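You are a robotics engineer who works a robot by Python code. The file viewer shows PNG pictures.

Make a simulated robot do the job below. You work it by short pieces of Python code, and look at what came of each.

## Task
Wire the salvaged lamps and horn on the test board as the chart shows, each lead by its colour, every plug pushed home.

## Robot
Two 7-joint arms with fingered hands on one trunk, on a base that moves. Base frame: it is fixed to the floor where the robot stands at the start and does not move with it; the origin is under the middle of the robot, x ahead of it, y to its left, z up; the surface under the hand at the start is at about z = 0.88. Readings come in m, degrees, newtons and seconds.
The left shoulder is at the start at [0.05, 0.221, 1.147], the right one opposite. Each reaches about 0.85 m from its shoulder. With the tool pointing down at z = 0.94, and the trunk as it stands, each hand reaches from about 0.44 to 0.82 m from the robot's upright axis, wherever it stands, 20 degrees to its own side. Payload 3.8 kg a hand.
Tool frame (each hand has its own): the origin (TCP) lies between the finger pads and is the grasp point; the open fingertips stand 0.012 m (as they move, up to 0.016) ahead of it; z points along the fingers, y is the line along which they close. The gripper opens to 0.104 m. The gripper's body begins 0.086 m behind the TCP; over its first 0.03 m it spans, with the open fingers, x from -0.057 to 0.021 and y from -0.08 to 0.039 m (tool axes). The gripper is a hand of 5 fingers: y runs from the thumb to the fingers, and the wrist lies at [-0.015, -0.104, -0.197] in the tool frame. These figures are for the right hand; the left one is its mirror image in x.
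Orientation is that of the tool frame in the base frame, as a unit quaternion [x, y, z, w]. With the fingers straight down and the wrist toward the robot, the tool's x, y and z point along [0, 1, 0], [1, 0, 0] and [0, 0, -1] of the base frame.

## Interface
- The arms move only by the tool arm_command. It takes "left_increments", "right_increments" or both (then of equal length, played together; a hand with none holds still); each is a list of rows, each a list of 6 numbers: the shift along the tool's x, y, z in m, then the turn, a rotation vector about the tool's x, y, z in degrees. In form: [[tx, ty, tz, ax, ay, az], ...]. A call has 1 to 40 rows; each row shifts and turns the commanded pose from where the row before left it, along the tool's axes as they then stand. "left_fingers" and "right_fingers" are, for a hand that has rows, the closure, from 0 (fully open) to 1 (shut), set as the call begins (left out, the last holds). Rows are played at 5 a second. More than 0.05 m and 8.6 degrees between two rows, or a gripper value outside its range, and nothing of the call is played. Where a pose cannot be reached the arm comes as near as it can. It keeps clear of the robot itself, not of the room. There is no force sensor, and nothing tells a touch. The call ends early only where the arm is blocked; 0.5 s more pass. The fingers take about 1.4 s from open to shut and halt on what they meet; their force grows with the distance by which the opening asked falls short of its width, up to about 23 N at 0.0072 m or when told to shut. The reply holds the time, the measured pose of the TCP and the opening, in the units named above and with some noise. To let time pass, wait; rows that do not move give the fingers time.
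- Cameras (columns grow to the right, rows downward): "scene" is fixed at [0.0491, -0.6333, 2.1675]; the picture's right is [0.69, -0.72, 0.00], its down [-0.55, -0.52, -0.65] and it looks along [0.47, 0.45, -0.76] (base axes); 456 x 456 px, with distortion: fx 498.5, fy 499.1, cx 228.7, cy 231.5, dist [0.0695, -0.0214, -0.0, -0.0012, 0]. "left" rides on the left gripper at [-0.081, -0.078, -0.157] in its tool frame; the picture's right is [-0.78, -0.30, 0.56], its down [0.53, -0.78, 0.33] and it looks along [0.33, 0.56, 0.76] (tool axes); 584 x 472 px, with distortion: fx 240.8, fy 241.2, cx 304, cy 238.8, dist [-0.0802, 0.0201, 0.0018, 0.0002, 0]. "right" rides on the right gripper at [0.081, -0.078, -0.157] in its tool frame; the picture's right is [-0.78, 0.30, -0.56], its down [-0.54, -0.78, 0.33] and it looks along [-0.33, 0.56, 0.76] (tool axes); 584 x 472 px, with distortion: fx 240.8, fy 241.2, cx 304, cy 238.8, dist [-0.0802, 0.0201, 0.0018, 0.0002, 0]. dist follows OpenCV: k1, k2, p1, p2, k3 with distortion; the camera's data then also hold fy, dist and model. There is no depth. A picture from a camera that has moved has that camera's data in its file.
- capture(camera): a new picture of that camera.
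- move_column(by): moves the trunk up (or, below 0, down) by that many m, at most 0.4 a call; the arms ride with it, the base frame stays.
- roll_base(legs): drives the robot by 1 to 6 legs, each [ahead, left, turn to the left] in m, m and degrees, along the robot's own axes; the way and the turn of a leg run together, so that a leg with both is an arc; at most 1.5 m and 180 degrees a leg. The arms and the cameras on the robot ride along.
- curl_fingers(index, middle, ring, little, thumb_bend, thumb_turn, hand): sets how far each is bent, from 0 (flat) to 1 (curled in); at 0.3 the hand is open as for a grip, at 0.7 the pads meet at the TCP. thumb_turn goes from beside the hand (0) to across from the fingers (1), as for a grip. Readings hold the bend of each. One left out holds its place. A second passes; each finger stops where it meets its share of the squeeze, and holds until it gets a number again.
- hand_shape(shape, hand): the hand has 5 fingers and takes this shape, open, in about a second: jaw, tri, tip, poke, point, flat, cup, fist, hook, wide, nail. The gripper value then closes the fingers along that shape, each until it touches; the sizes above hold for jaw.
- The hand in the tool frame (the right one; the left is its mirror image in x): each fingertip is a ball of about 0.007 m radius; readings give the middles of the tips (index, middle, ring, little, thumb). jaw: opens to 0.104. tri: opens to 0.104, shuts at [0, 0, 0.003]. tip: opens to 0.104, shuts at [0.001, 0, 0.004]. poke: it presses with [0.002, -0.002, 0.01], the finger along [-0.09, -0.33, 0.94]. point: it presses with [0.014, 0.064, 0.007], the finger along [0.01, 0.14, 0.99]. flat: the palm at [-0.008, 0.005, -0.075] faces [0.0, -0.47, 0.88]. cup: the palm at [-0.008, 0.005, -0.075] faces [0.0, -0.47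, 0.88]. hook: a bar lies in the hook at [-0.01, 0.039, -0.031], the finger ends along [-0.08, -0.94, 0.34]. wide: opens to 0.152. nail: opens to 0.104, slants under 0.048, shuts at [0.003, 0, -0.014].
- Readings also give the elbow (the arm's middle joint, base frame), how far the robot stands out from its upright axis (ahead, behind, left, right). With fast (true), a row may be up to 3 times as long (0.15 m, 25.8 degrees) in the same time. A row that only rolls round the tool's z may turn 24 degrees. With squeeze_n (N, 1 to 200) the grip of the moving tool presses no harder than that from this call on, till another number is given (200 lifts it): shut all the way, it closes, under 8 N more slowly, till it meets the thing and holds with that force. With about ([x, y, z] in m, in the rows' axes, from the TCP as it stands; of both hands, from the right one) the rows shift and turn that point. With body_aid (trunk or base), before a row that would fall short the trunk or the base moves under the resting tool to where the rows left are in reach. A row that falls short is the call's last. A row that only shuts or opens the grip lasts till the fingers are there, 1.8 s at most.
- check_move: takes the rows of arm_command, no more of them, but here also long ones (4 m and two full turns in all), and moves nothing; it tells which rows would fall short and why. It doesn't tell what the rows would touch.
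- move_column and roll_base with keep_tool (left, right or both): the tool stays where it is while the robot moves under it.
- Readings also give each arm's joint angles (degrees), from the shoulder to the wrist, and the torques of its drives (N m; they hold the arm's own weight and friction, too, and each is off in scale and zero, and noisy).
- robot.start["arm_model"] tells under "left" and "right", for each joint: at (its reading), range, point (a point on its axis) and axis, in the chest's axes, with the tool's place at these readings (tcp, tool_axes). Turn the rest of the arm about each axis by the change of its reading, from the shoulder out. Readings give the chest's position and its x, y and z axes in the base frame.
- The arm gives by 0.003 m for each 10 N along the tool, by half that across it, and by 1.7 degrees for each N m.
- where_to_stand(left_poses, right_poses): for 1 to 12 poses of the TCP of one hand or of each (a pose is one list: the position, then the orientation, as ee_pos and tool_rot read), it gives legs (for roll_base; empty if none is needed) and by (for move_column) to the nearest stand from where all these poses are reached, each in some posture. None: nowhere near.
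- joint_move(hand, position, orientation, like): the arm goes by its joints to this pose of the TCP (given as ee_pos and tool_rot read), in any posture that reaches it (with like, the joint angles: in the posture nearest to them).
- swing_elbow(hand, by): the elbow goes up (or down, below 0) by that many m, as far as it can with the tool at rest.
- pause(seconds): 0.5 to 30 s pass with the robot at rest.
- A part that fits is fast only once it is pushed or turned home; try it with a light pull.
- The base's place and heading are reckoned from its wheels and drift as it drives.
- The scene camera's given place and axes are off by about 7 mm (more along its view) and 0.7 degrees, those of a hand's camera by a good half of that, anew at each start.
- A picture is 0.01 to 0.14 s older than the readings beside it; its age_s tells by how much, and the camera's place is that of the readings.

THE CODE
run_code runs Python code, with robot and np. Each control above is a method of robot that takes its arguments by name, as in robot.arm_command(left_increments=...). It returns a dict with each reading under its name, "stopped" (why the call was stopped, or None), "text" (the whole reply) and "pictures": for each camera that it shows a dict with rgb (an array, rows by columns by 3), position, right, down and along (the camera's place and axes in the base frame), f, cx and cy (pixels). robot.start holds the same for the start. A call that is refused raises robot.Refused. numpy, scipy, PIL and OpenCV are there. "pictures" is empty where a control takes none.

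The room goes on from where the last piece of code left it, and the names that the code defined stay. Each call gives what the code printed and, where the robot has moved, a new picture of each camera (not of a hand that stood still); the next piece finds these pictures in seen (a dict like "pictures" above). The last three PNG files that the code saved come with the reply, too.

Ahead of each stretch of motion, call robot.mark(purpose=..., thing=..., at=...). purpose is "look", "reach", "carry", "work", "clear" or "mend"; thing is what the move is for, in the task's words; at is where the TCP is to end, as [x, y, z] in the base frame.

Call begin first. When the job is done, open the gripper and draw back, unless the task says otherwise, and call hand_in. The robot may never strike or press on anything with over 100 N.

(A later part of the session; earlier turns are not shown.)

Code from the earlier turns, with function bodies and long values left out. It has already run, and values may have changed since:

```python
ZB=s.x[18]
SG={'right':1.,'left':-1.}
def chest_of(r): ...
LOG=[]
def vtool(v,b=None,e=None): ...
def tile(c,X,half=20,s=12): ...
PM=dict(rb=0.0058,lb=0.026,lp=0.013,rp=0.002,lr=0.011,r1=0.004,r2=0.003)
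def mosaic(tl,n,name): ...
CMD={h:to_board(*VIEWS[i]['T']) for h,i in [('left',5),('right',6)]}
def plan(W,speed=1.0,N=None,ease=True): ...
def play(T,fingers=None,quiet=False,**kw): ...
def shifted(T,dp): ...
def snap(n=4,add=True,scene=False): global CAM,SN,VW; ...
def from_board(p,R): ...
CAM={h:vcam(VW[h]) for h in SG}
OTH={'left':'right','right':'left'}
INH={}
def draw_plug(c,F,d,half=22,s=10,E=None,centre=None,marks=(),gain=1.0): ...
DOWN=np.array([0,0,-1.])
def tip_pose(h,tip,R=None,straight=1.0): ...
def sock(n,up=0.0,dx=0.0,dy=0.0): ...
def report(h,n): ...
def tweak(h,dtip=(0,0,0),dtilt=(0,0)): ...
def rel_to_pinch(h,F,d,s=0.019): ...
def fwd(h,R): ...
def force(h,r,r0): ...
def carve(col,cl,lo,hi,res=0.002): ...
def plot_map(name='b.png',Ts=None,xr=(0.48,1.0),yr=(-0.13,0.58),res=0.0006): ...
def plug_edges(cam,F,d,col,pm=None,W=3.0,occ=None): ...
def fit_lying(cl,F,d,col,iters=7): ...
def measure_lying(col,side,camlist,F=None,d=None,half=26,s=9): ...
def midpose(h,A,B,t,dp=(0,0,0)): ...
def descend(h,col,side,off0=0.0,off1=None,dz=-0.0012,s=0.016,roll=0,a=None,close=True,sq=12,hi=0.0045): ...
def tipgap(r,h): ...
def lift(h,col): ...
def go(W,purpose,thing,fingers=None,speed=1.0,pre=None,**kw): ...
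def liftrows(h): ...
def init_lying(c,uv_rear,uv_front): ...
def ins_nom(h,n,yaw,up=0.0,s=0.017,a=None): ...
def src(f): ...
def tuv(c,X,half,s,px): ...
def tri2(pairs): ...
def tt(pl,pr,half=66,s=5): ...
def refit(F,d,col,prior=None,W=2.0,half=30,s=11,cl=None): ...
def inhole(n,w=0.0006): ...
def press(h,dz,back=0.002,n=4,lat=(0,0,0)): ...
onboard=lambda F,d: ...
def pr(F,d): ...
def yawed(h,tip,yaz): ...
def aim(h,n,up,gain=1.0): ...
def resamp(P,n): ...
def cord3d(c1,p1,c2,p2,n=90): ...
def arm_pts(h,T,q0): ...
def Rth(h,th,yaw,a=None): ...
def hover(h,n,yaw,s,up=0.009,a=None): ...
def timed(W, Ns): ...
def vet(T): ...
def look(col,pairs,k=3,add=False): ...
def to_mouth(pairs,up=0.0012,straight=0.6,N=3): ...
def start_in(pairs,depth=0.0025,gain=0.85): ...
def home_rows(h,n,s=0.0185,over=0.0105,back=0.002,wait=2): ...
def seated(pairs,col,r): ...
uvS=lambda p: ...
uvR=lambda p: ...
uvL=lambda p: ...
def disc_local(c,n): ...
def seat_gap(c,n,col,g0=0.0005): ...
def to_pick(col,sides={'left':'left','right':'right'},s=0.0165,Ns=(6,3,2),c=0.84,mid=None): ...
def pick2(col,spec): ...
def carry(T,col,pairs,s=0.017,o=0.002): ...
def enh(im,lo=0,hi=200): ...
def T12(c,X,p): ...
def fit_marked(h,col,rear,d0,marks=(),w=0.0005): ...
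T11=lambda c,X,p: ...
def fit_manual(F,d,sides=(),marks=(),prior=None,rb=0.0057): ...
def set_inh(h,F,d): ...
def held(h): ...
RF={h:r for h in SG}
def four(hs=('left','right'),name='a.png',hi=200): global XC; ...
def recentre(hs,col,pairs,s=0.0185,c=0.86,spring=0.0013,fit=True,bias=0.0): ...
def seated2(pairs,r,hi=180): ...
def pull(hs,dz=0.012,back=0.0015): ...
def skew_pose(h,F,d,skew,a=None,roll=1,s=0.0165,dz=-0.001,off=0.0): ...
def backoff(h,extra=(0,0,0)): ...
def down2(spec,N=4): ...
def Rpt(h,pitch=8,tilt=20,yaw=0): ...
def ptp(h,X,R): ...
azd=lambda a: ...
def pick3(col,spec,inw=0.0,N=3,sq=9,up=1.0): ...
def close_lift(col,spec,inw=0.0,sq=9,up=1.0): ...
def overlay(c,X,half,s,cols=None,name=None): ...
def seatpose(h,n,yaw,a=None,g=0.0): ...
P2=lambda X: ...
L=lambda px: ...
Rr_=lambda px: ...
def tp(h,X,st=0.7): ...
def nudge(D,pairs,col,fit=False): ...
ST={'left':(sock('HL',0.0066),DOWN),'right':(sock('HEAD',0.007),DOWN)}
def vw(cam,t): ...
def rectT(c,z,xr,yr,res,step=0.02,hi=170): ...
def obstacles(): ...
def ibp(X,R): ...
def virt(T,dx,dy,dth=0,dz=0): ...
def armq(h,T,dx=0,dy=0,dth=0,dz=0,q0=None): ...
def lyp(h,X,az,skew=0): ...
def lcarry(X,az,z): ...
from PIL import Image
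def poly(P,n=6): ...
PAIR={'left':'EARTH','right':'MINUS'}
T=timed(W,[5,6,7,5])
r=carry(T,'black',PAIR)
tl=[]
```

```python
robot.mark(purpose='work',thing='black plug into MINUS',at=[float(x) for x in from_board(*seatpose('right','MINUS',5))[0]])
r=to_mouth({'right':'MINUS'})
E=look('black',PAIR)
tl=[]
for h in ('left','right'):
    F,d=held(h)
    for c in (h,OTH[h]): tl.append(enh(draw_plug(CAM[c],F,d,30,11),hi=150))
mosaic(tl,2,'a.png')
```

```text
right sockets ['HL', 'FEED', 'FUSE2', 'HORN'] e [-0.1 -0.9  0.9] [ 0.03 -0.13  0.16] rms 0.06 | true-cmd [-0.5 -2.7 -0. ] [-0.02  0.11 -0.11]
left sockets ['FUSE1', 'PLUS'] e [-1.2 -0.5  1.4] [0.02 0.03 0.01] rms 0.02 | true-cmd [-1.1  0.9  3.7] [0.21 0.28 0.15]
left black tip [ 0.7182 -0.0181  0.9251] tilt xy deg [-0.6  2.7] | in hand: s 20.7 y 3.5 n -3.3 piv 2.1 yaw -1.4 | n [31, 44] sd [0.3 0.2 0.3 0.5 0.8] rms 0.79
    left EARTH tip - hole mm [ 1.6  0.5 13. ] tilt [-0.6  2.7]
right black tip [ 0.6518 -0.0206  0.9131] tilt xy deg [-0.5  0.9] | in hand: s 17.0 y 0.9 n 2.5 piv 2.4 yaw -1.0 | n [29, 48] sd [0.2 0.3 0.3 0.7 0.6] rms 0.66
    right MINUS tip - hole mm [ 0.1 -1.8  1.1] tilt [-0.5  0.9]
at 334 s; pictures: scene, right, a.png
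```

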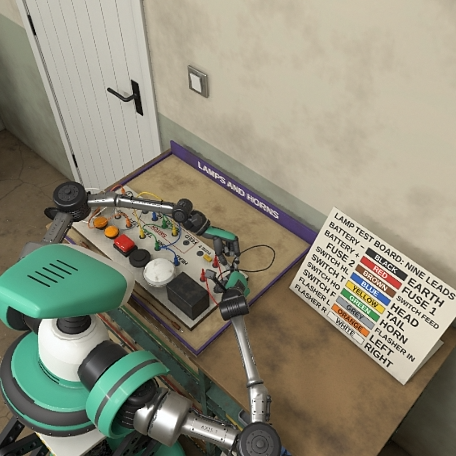

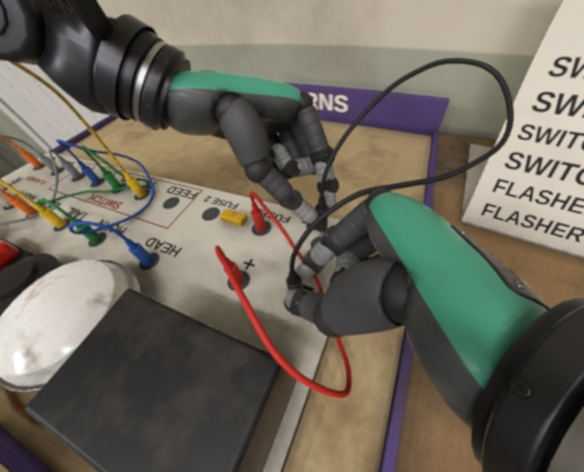

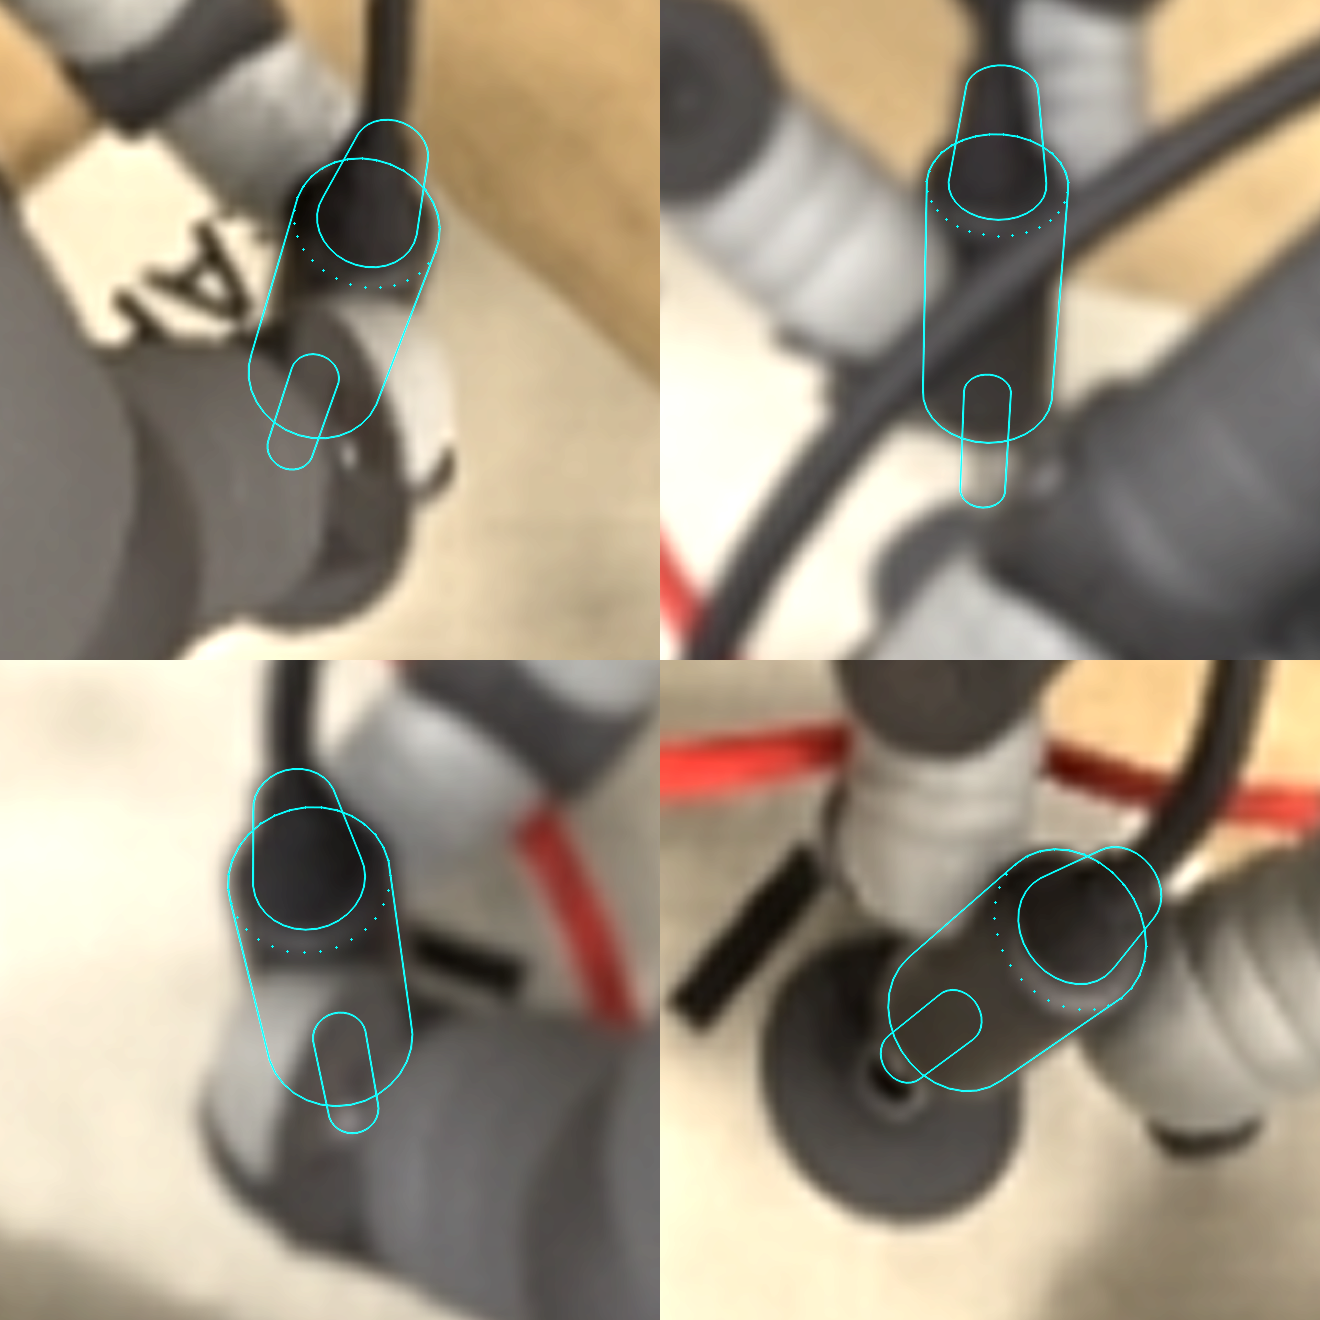

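```python
snap(n=10,add=False)
F,d=held('left'); Fr,dr=held('right')
tl=[enh(tile(CAM['right'],F,18,18),lo=10,hi=190),enh(draw_plug(CAM['right'],F,d,18,18,centre=F,marks=[sock('EARTH')]),lo=10,hi=190),
    enh(tile(CAM['left'],Fr+dr*0.008,18,18),lo=10,hi=160),enh(draw_plug(CAM['left'],Fr,dr,18,18,centre=Fr+dr*0.008,marks=[sock('MINUS')]),lo=10,hi=160)]
mosaic(tl,2,'a.png'); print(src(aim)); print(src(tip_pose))
```

```text
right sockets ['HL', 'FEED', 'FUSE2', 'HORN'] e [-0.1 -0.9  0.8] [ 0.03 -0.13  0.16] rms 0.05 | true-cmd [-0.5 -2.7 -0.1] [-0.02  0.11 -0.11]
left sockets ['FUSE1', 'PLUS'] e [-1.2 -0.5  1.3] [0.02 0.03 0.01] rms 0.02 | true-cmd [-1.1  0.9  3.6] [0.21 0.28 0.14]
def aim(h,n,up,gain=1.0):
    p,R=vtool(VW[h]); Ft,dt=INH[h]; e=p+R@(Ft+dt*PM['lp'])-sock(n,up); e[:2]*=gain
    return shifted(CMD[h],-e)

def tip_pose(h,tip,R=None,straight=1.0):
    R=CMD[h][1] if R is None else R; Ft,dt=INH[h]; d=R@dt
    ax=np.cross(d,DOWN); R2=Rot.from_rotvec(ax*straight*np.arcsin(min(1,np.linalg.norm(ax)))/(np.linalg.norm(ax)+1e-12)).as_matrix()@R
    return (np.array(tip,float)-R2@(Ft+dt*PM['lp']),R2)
at 334 s; pictures: a.png
```

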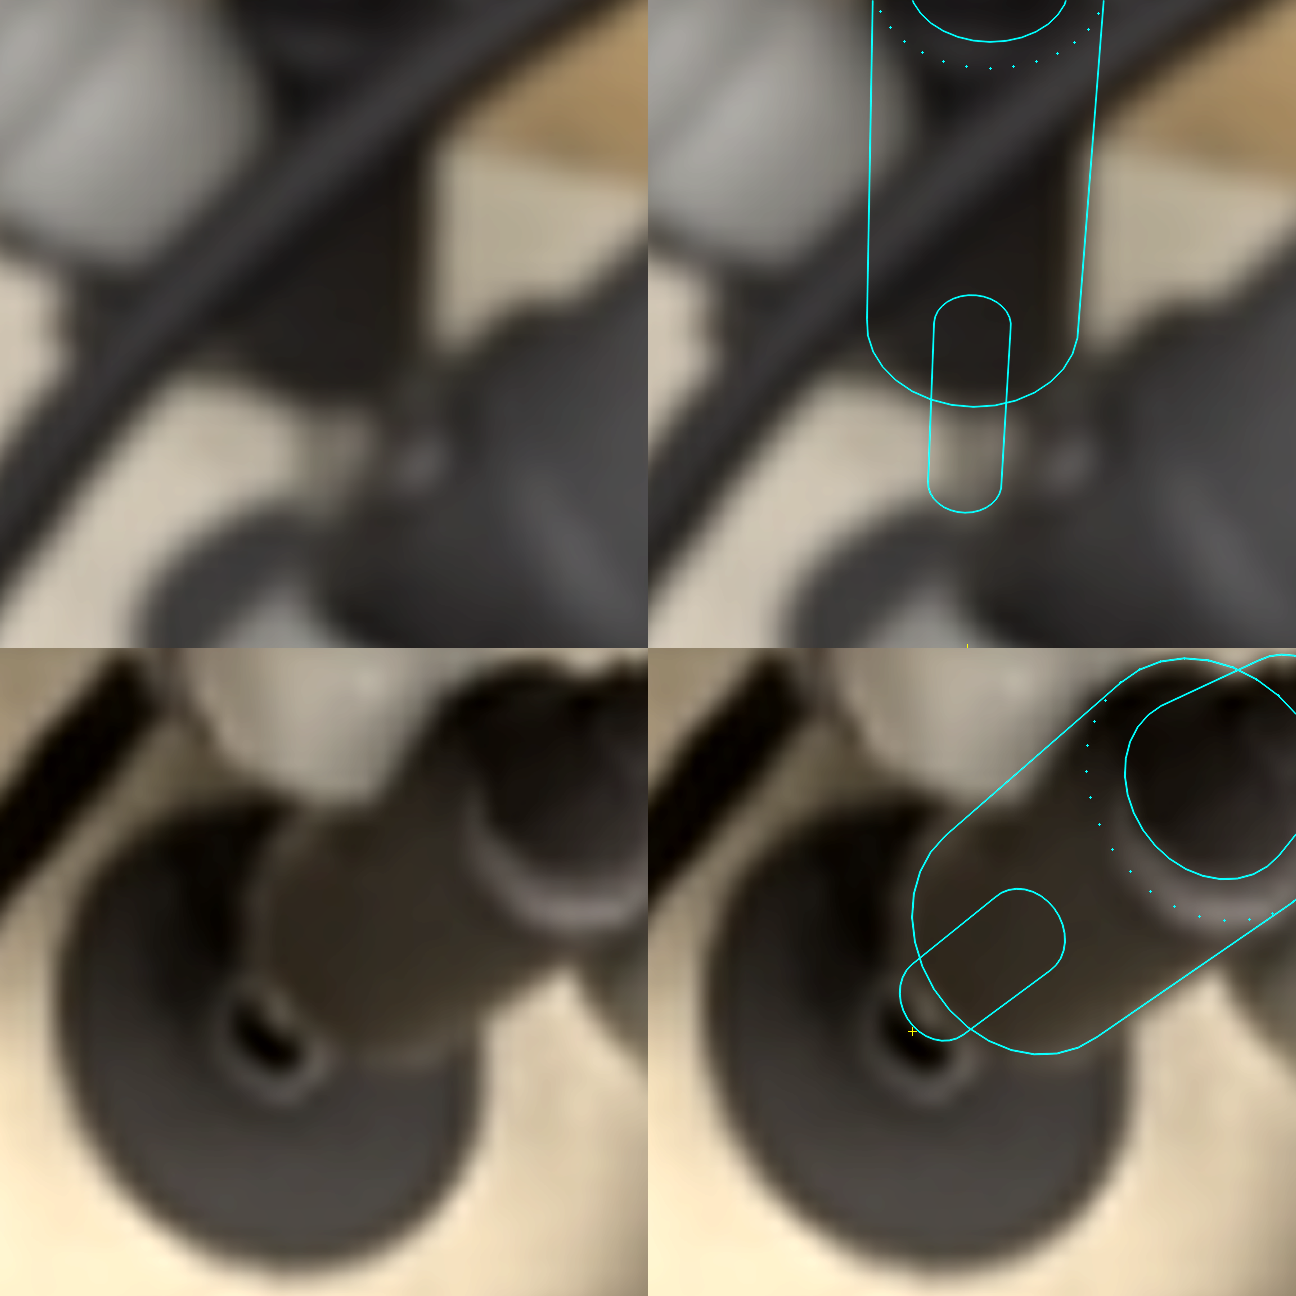

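```python
tweak('left',(0,-0.5,0),(0,-0.9))
robot.mark(purpose='work',thing='black plugs into EARTH and MINUS',at=[float(x) for x in from_board(*seatpose('left','EARTH',28))[0]])
h='left'; p,R=vtool(VW[h]); off=p-CMD[h][0]; G=tip_pose(h,sock('EARTH',0.0015),R=R,straight=0.6)
Wl=(G[0]-off*np.array([0.8,0.8,0.6]),(G[1]@R.T)@CMD[h][1])
r=play(plan({'left':[Wl],'right':[aim('right','MINUS',0.001,0.9)]},N=3),quiet=True)
E=look('black',PAIR,k=6)
tl=[]
for h in ('left','right'):
    F,d=held(h)
    for c in (h,OTH[h]): tl.append(enh(draw_plug(CAM[c],F,d,30,11,marks=[sock(PAIR[h])]),hi=150))
mosaic(tl,2,'a.png')
```

```text
right sockets ['HL', 'FEED', 'FUSE2', 'HORN'] e [-0.7 -0.8  0.3] [-0.02 -0.06  0.17] rms 0.07 | true-cmd [-0.6 -2.2  1.6] [-0.06  0.13 -0.11]
left sockets ['FUSE1', 'PLUS'] e [-1.9 -0.5  1.7] [0.02 0.04 0.03] rms 0.02 | true-cmd [-0.9  0.4  3.4] [0.26 0.39 0.2 ]
left black tip [ 0.716  -0.0193  0.9147] tilt xy deg [-1.3 -0.2] | in hand: s 20.7 y 3.4 n -3.3 piv 0.0 yaw -1.4 | n [31, 36] sd [0.2 0.2 0.3 0.7 0.7] rms 0.64
    left EARTH tip - hole mm [-0.7 -0.8  2.7] tilt [-1.3 -0.2]
right black tip [ 0.6516 -0.0183  0.915 ] tilt xy deg [-0.4  1.1] | in hand: s 16.8 y 0.8 n 2.5 piv 2.6 yaw -0.9 | n [31, 51] sd [0.2 0.2 0.3 0.6 0.6] rms 0.69
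    right MINUS tip - hole mm [-0.1  0.4  2.9] tilt [-0.4  1.1]
at 335 s; pictures: scene, left, a.png
```

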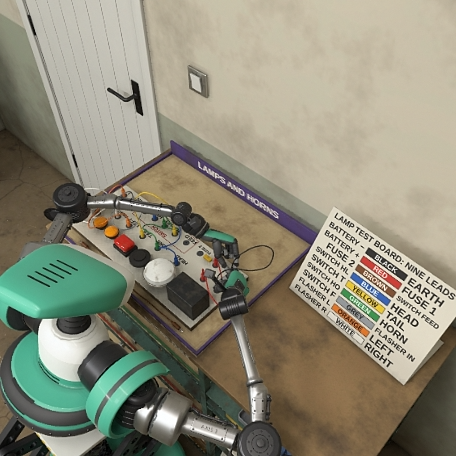

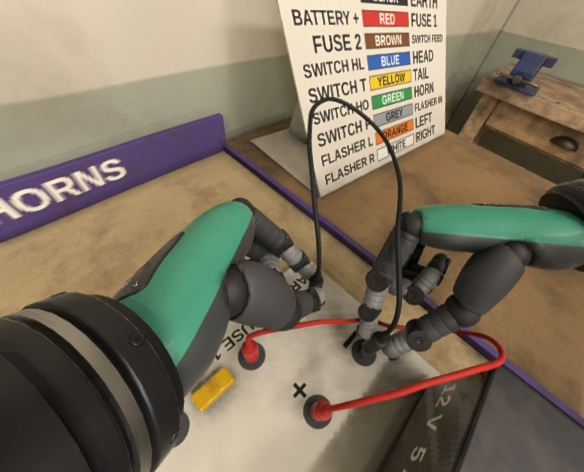

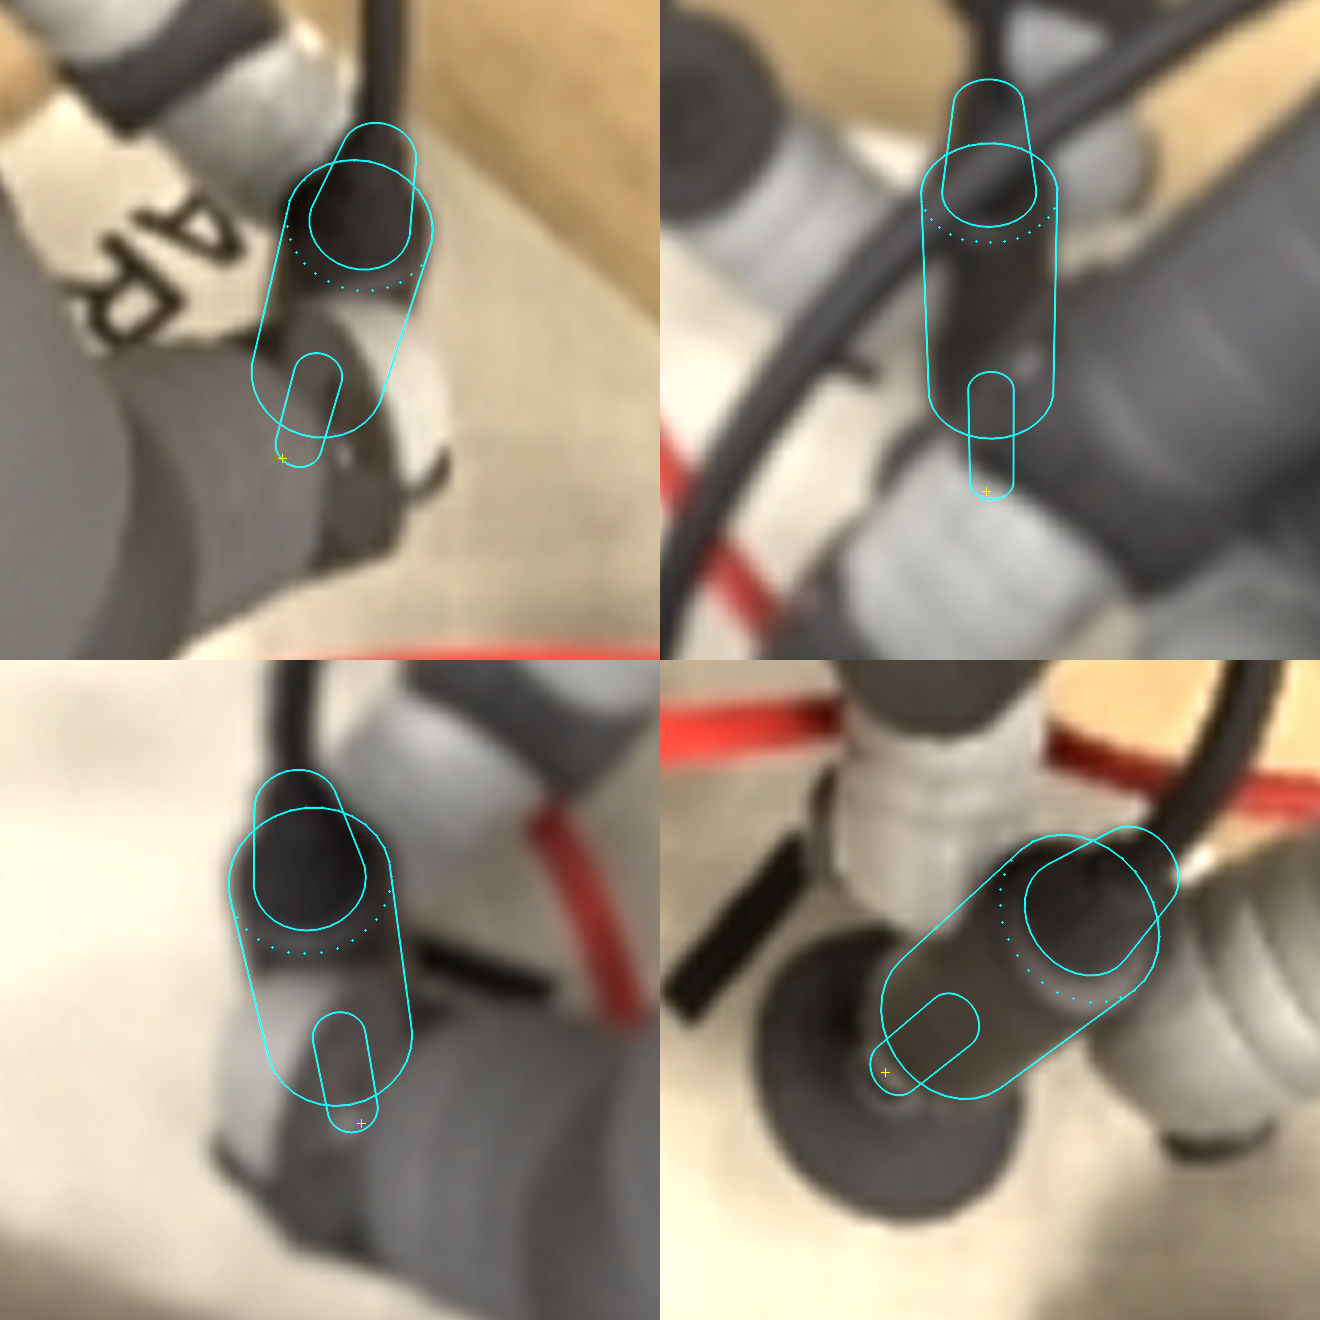

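```python
tweak('left',(0.15,0.4,0),(0.3,1.0))
for h in SG: RF[h]=LOG[-1]
r=start_in(PAIR,0.003)
E=look('black',PAIR,k=1)
tl=[]
for h in ('left','right'):
    F,d=held(h)
    for c in (h,OTH[h]): tl.append(enh(draw_plug(CAM[c],F,d,30,11,marks=[sock(PAIR[h])]),hi=150))
mosaic(tl,2,'a.png')
```

```text
{'left': ([-1.2, 1.8, -1.0], 20.7), 'right': ([-1.4, -1.1, -1.2], 20.7)}
right sockets ['HL', 'FEED', 'FUSE2', 'HORN'] e [-0.9 -0.2  0.3] [-0.06 -0.06  0.18] rms 0.05 | true-cmd [-1.4 -1.7  2.5] [-0.08  0.1  -0.09]
left sockets ['FUSE1', 'PLUS'] e [-1.  -0.1  1.4] [0.02 0.03 0.06] rms 0.02 | true-cmd [-2. -0.  4.] [0.28 0.27 0.17]
left black tip [ 0.7176 -0.019   0.9096] tilt xy deg [2.2 1.1] | in hand: s 20.9 y 3.9 n -3.4 piv 2.7 yaw 1.0 | n [35, 37] sd [0.2 0.2 0.3 0.7 0.6] rms 0.67
    left EARTH tip - hole mm [ 1.  -0.4 -2.5] tilt [2.2 1.1]
right black tip [ 0.6522 -0.0172  0.9093] tilt xy deg [1.4 1.8] | in hand: s 17.5 y 1.3 n 3.0 piv 3.3 yaw 0.9 | n [30, 50] sd [0.2 0.2 0.3 0.6 0.5] rms 0.68
    right MINUS tip - hole mm [ 0.5  1.6 -2.8] tilt [1.4 1.8]
at 336 s; pictures: scene, right, left, a.png
```

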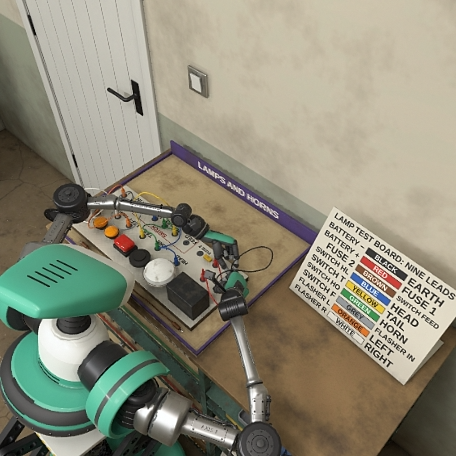

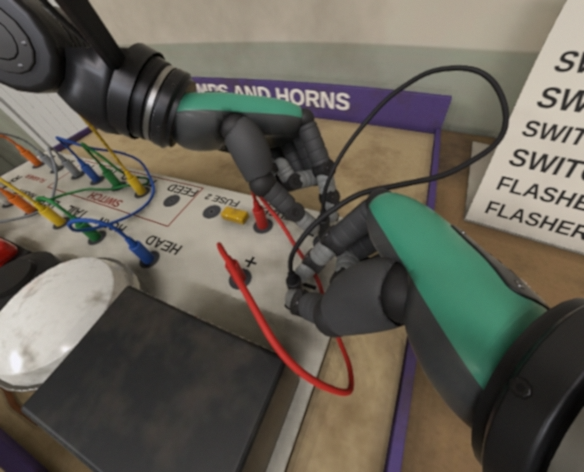

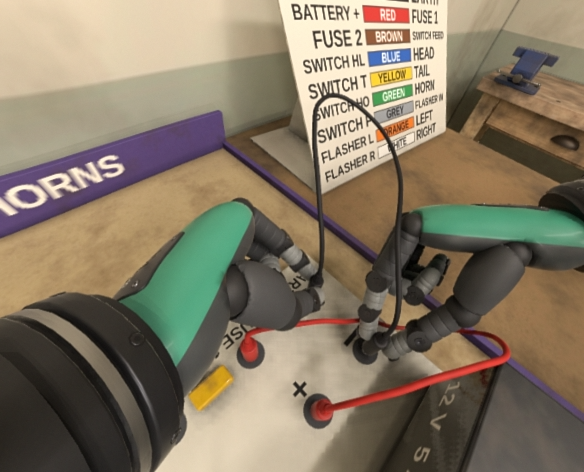

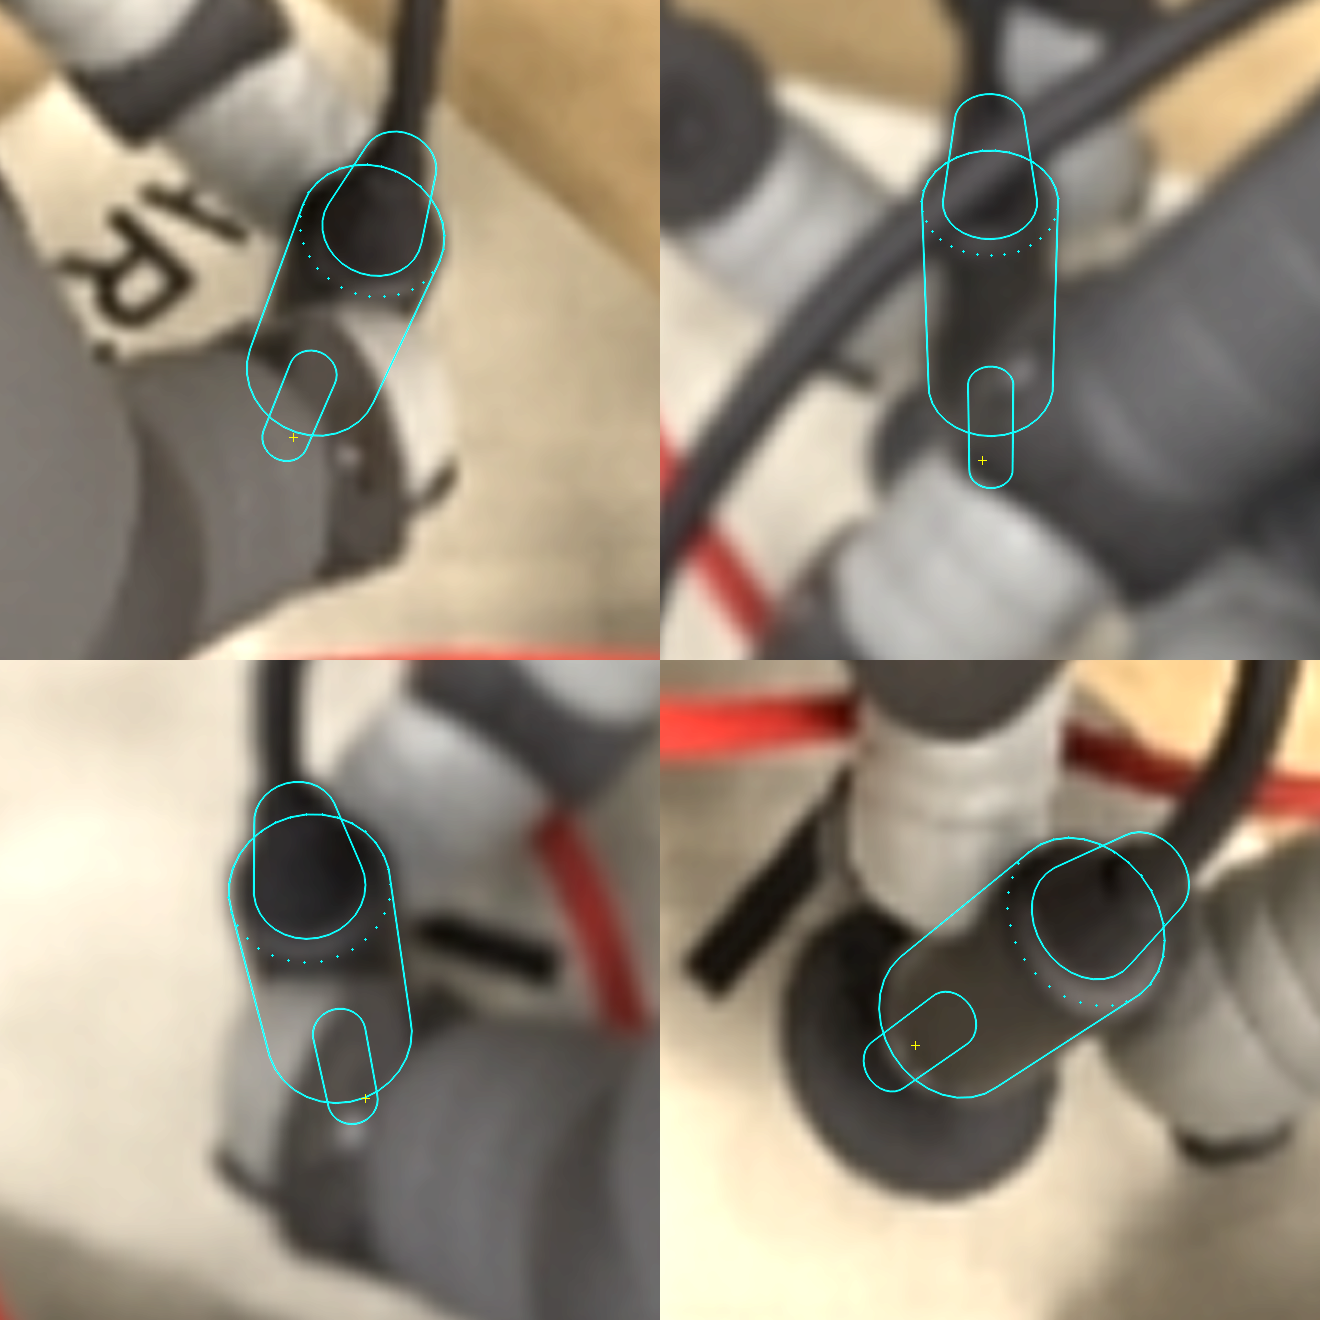

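```python
r=play({'left':[CMD['left']]+press('left',0.006,back=0,lat=(0.0004,0,0)),'right':[CMD['right']]+press('right',0.0058,back=0,lat=(0.0004,-0.0003,0))},quiet=True)
print({h:(force(h,r,RF[h])[0].tolist(),tipgap(r,h)) for h in SG}); snap(add=False); tl=[]
for h,n in PAIR.items():
    F,d,t=refit(sock(n,0.007),DOWN,'black',inhole(n,0.0003)); print('gap',round((F[2]-ZB)*1e3,1)); tl+=[enh(x,hi=150) for x in t]; ST[h]=(F,d); rel_to_pinch(h,F,d,0.0185)
mosaic(tl,2,'a.png')
```

```text
{'right': ([-2.1, -1.8, -1.7], 19.6), 'left': ([-1.0, 0.2, -2.8], 20.7)}
right sockets ['HL', 'FEED', 'FUSE2', 'HORN', 'PLUS'] e [-0.4 -0.9 -0.4] [-0.09 -0.06  0.09] rms 0.14 | true-cmd [-1.4 -2.1  3.1] [-0.04  0.01 -0.19]
left sockets ['PLUS'] e [-0.8 -1.2  0.2] [-0.01  0.02  0.04] rms 0.01 | true-cmd [-1.2  0.1  5.1] [0.27 0.29 0.19]
black face [ 0.7171 -0.0192  0.9173] tip [ 0.7172 -0.0179  0.9039] tilt 5.7 az 87 [27, 29] [0.3  0.21 0.39 0.65 0.89] 0.71
gap 5.2
   plug rel. to pads mm: along 4.0 y 2.6 outward 6.8
black face [ 0.6521 -0.0178  0.9192] tip [ 0.6525 -0.0173  0.9057] tilt 2.6 az 47 [46, 31] [0.17 0.15 0.27 0.4  0.5 ] 0.58
gap 7.1
   plug rel. to pads mm: along -0.8 y -0.1 outward 5.0
at 337 s; pictures: scene, right, left, a.png
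```

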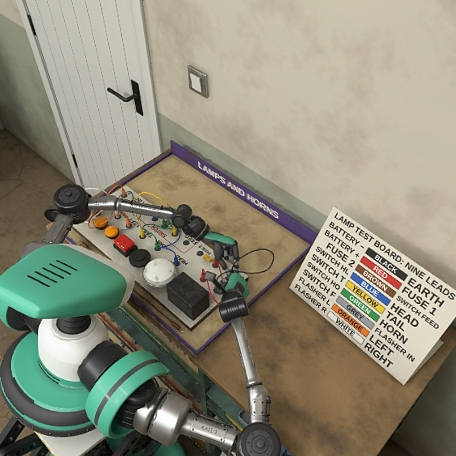

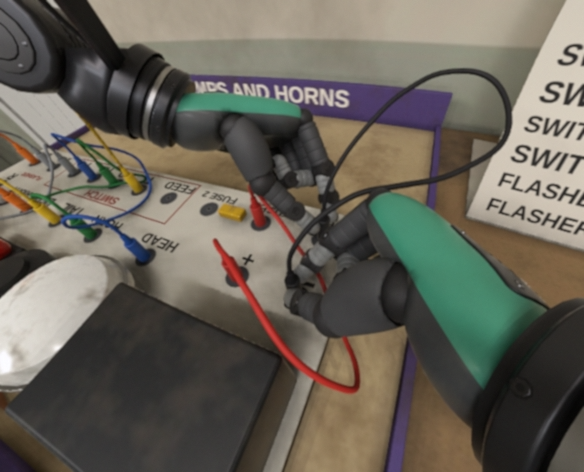

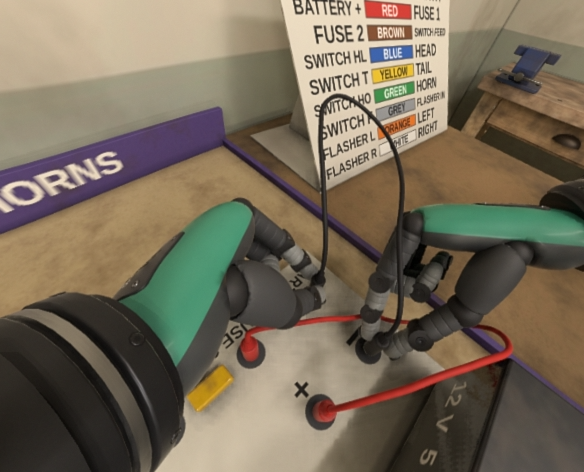

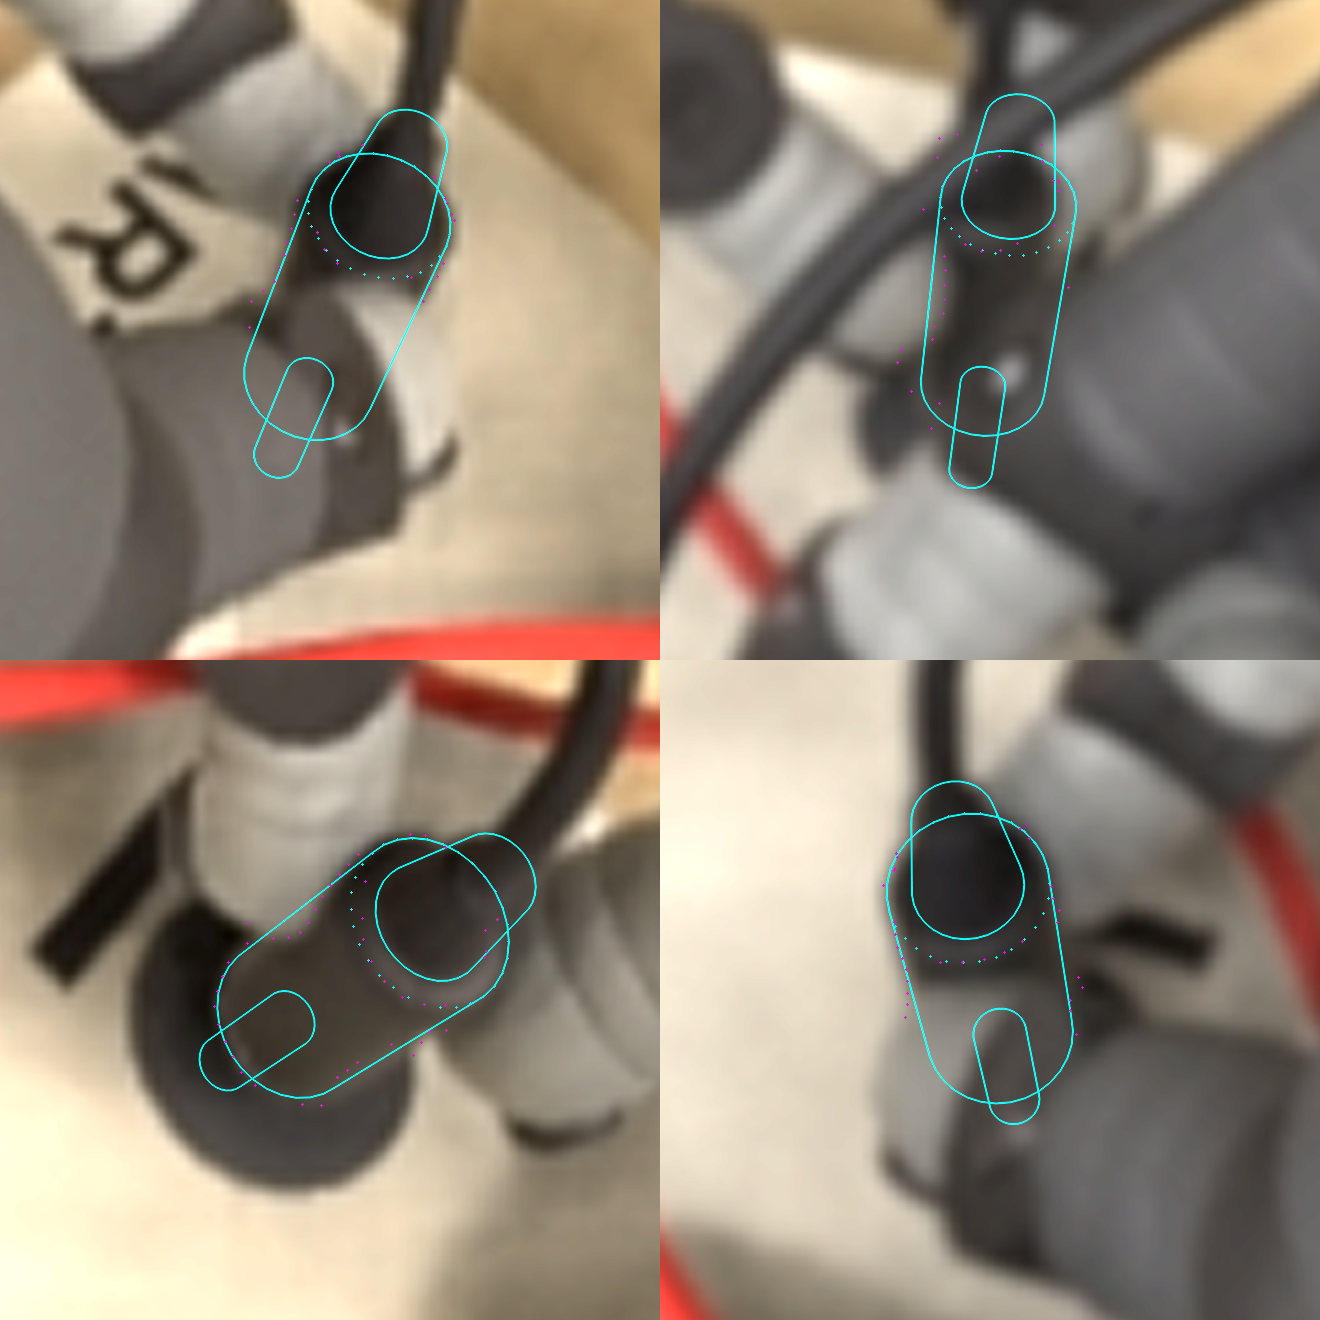

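```python
ST={h:(sock(n,0.0067),DOWN) for h,n in PAIR.items()}
for h in SG: rel_to_pinch(h,*ST[h],0.0185)
r=recentre(['left','right'],'black',PAIR,c=0.87,fit=True,bias=-0.0006,spring=0.0016)
im=np.array(Image.open('a.png')); Image.fromarray(enh(im,hi=160)).save('a.png')
```

```text
plug rel. to pads mm: along -0.6 y 0.1 outward 4.6
   plug rel. to pads mm: along 3.2 y 1.1 outward 4.3
right sockets ['HL', 'FEED', 'FUSE2', 'HORN', 'PLUS'] e [-1.6 -0.4  0.7] [-0.09 -0.09  0.03] rms 0.08 | true-cmd [-1.7 -1.8  1.4] [-0.05  0.14 -0.23]
left sockets ['PLUS'] e [-1.4 -0.1  0.1] [0.   0.02 0.03] rms 0.01 | true-cmd [-1.2 -0.4  2.3] [0.2  0.34 0.11]
black face [ 0.7167 -0.0186  0.9186] tip [ 0.717  -0.0184  0.9051] tilt 1.3 az 27 [33, 18] [0.22 0.21 0.31 0.54 0.67] 0.36
   gap 6.5 tips 28.0
   plug rel. to pads mm: along -1.0 y -0.4 outward 0.5
black face [ 0.6517 -0.019   0.919 ] tip [ 0.6518 -0.0187  0.9055] tilt 1.4 az 62 [46, 30] [0.11 0.14 0.34 0.4  0.42] 0.54
   gap 6.9 tips 30.1
   plug rel. to pads mm: along -0.4 y -0.0 outward -0.4
at 339 s; pictures: scene, right, left, a.png
```

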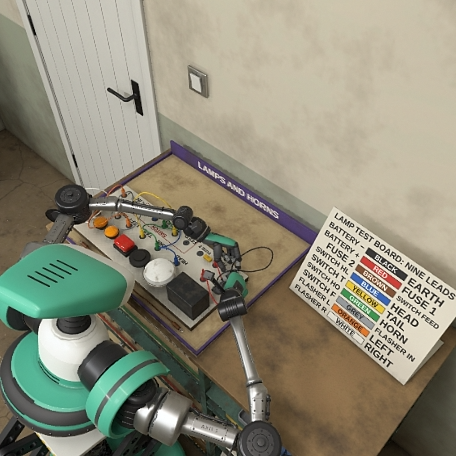

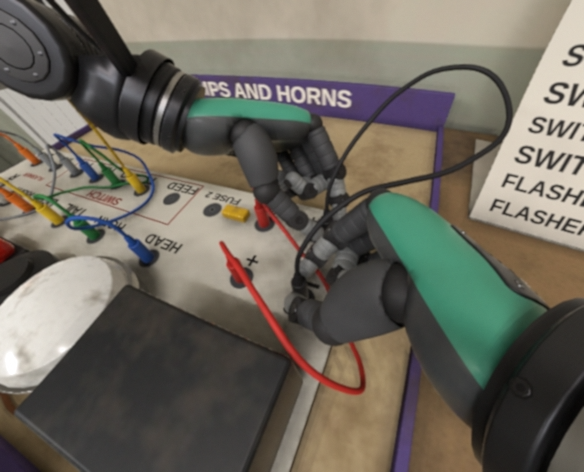

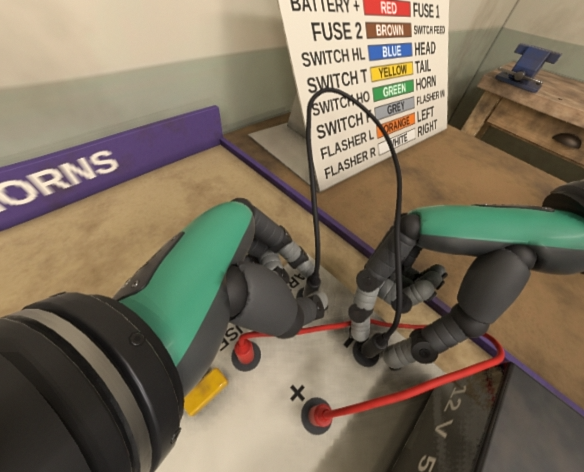

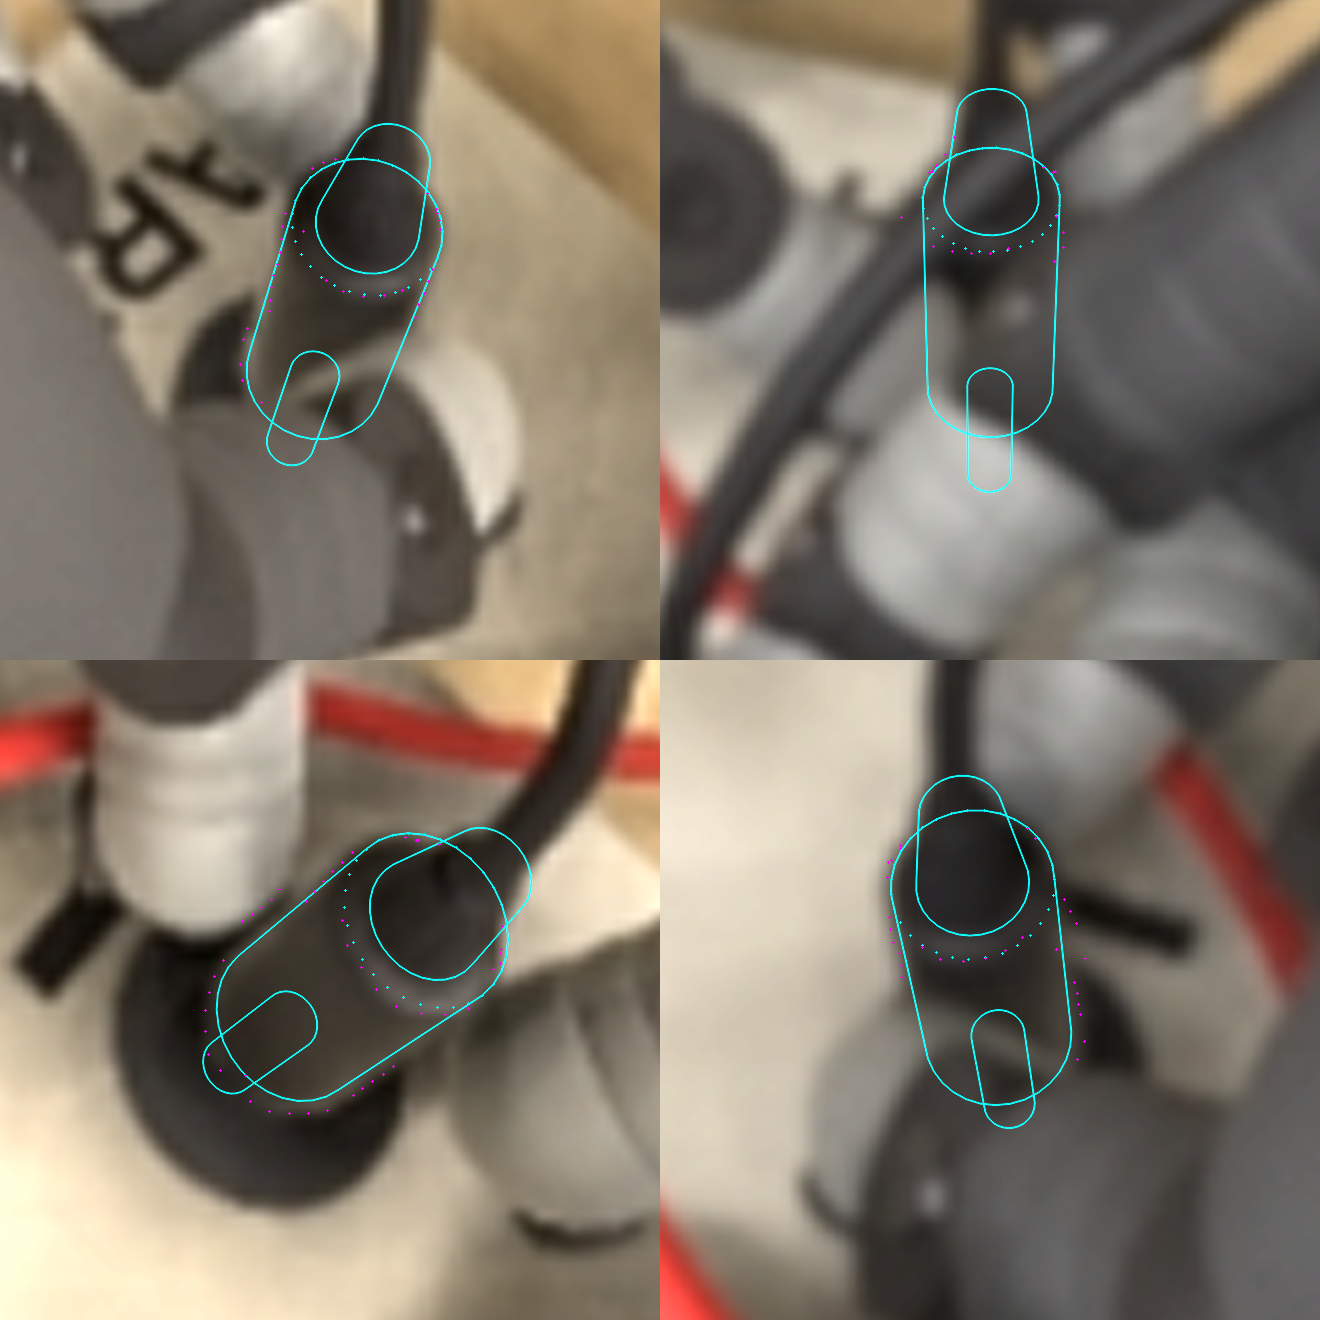

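```python
T={}
for h,n in PAIR.items():
    rows=home_rows(h,n,back=0.0012); sh=-fwd(h,CMD[h][1])*(0.0009 if h=='right' else 0.0)
    T[h]=[CMD[h]]+[shifted(x,sh) for x in rows]
r=play(T,{'left':1.0,'right':1.0},squeeze_n=20,quiet=True)
seated2(PAIR,r,hi=150)
```

```text
right sockets ['HL', 'FEED', 'FUSE2', 'HORN'] e [-0.3  0.1  0.2] [-0.   -0.21  0.05] rms 0.05 | true-cmd [-2.1 -1.9  9.9] [ 0.41 -0.61 -0.07]
left sockets ['PLUS'] e [-0.7 -0.8  0.2] [-0.    0.01  0.03] rms 0.0 | true-cmd [-2.4 -1.  11.9] [-0.42 -0.08  0.25]
   EARTH tips 20.2 force [ -2.7   3.6 -12.9]
   plug rel. to pads mm: along -1.9 y 0.8 outward 0.6
   MINUS tips 20.2 force [  0.7  -1.4 -14.8]
   plug rel. to pads mm: along -2.4 y 0.4 outward 1.8
at 342 s; pictures: scene, right, left, a.png
```

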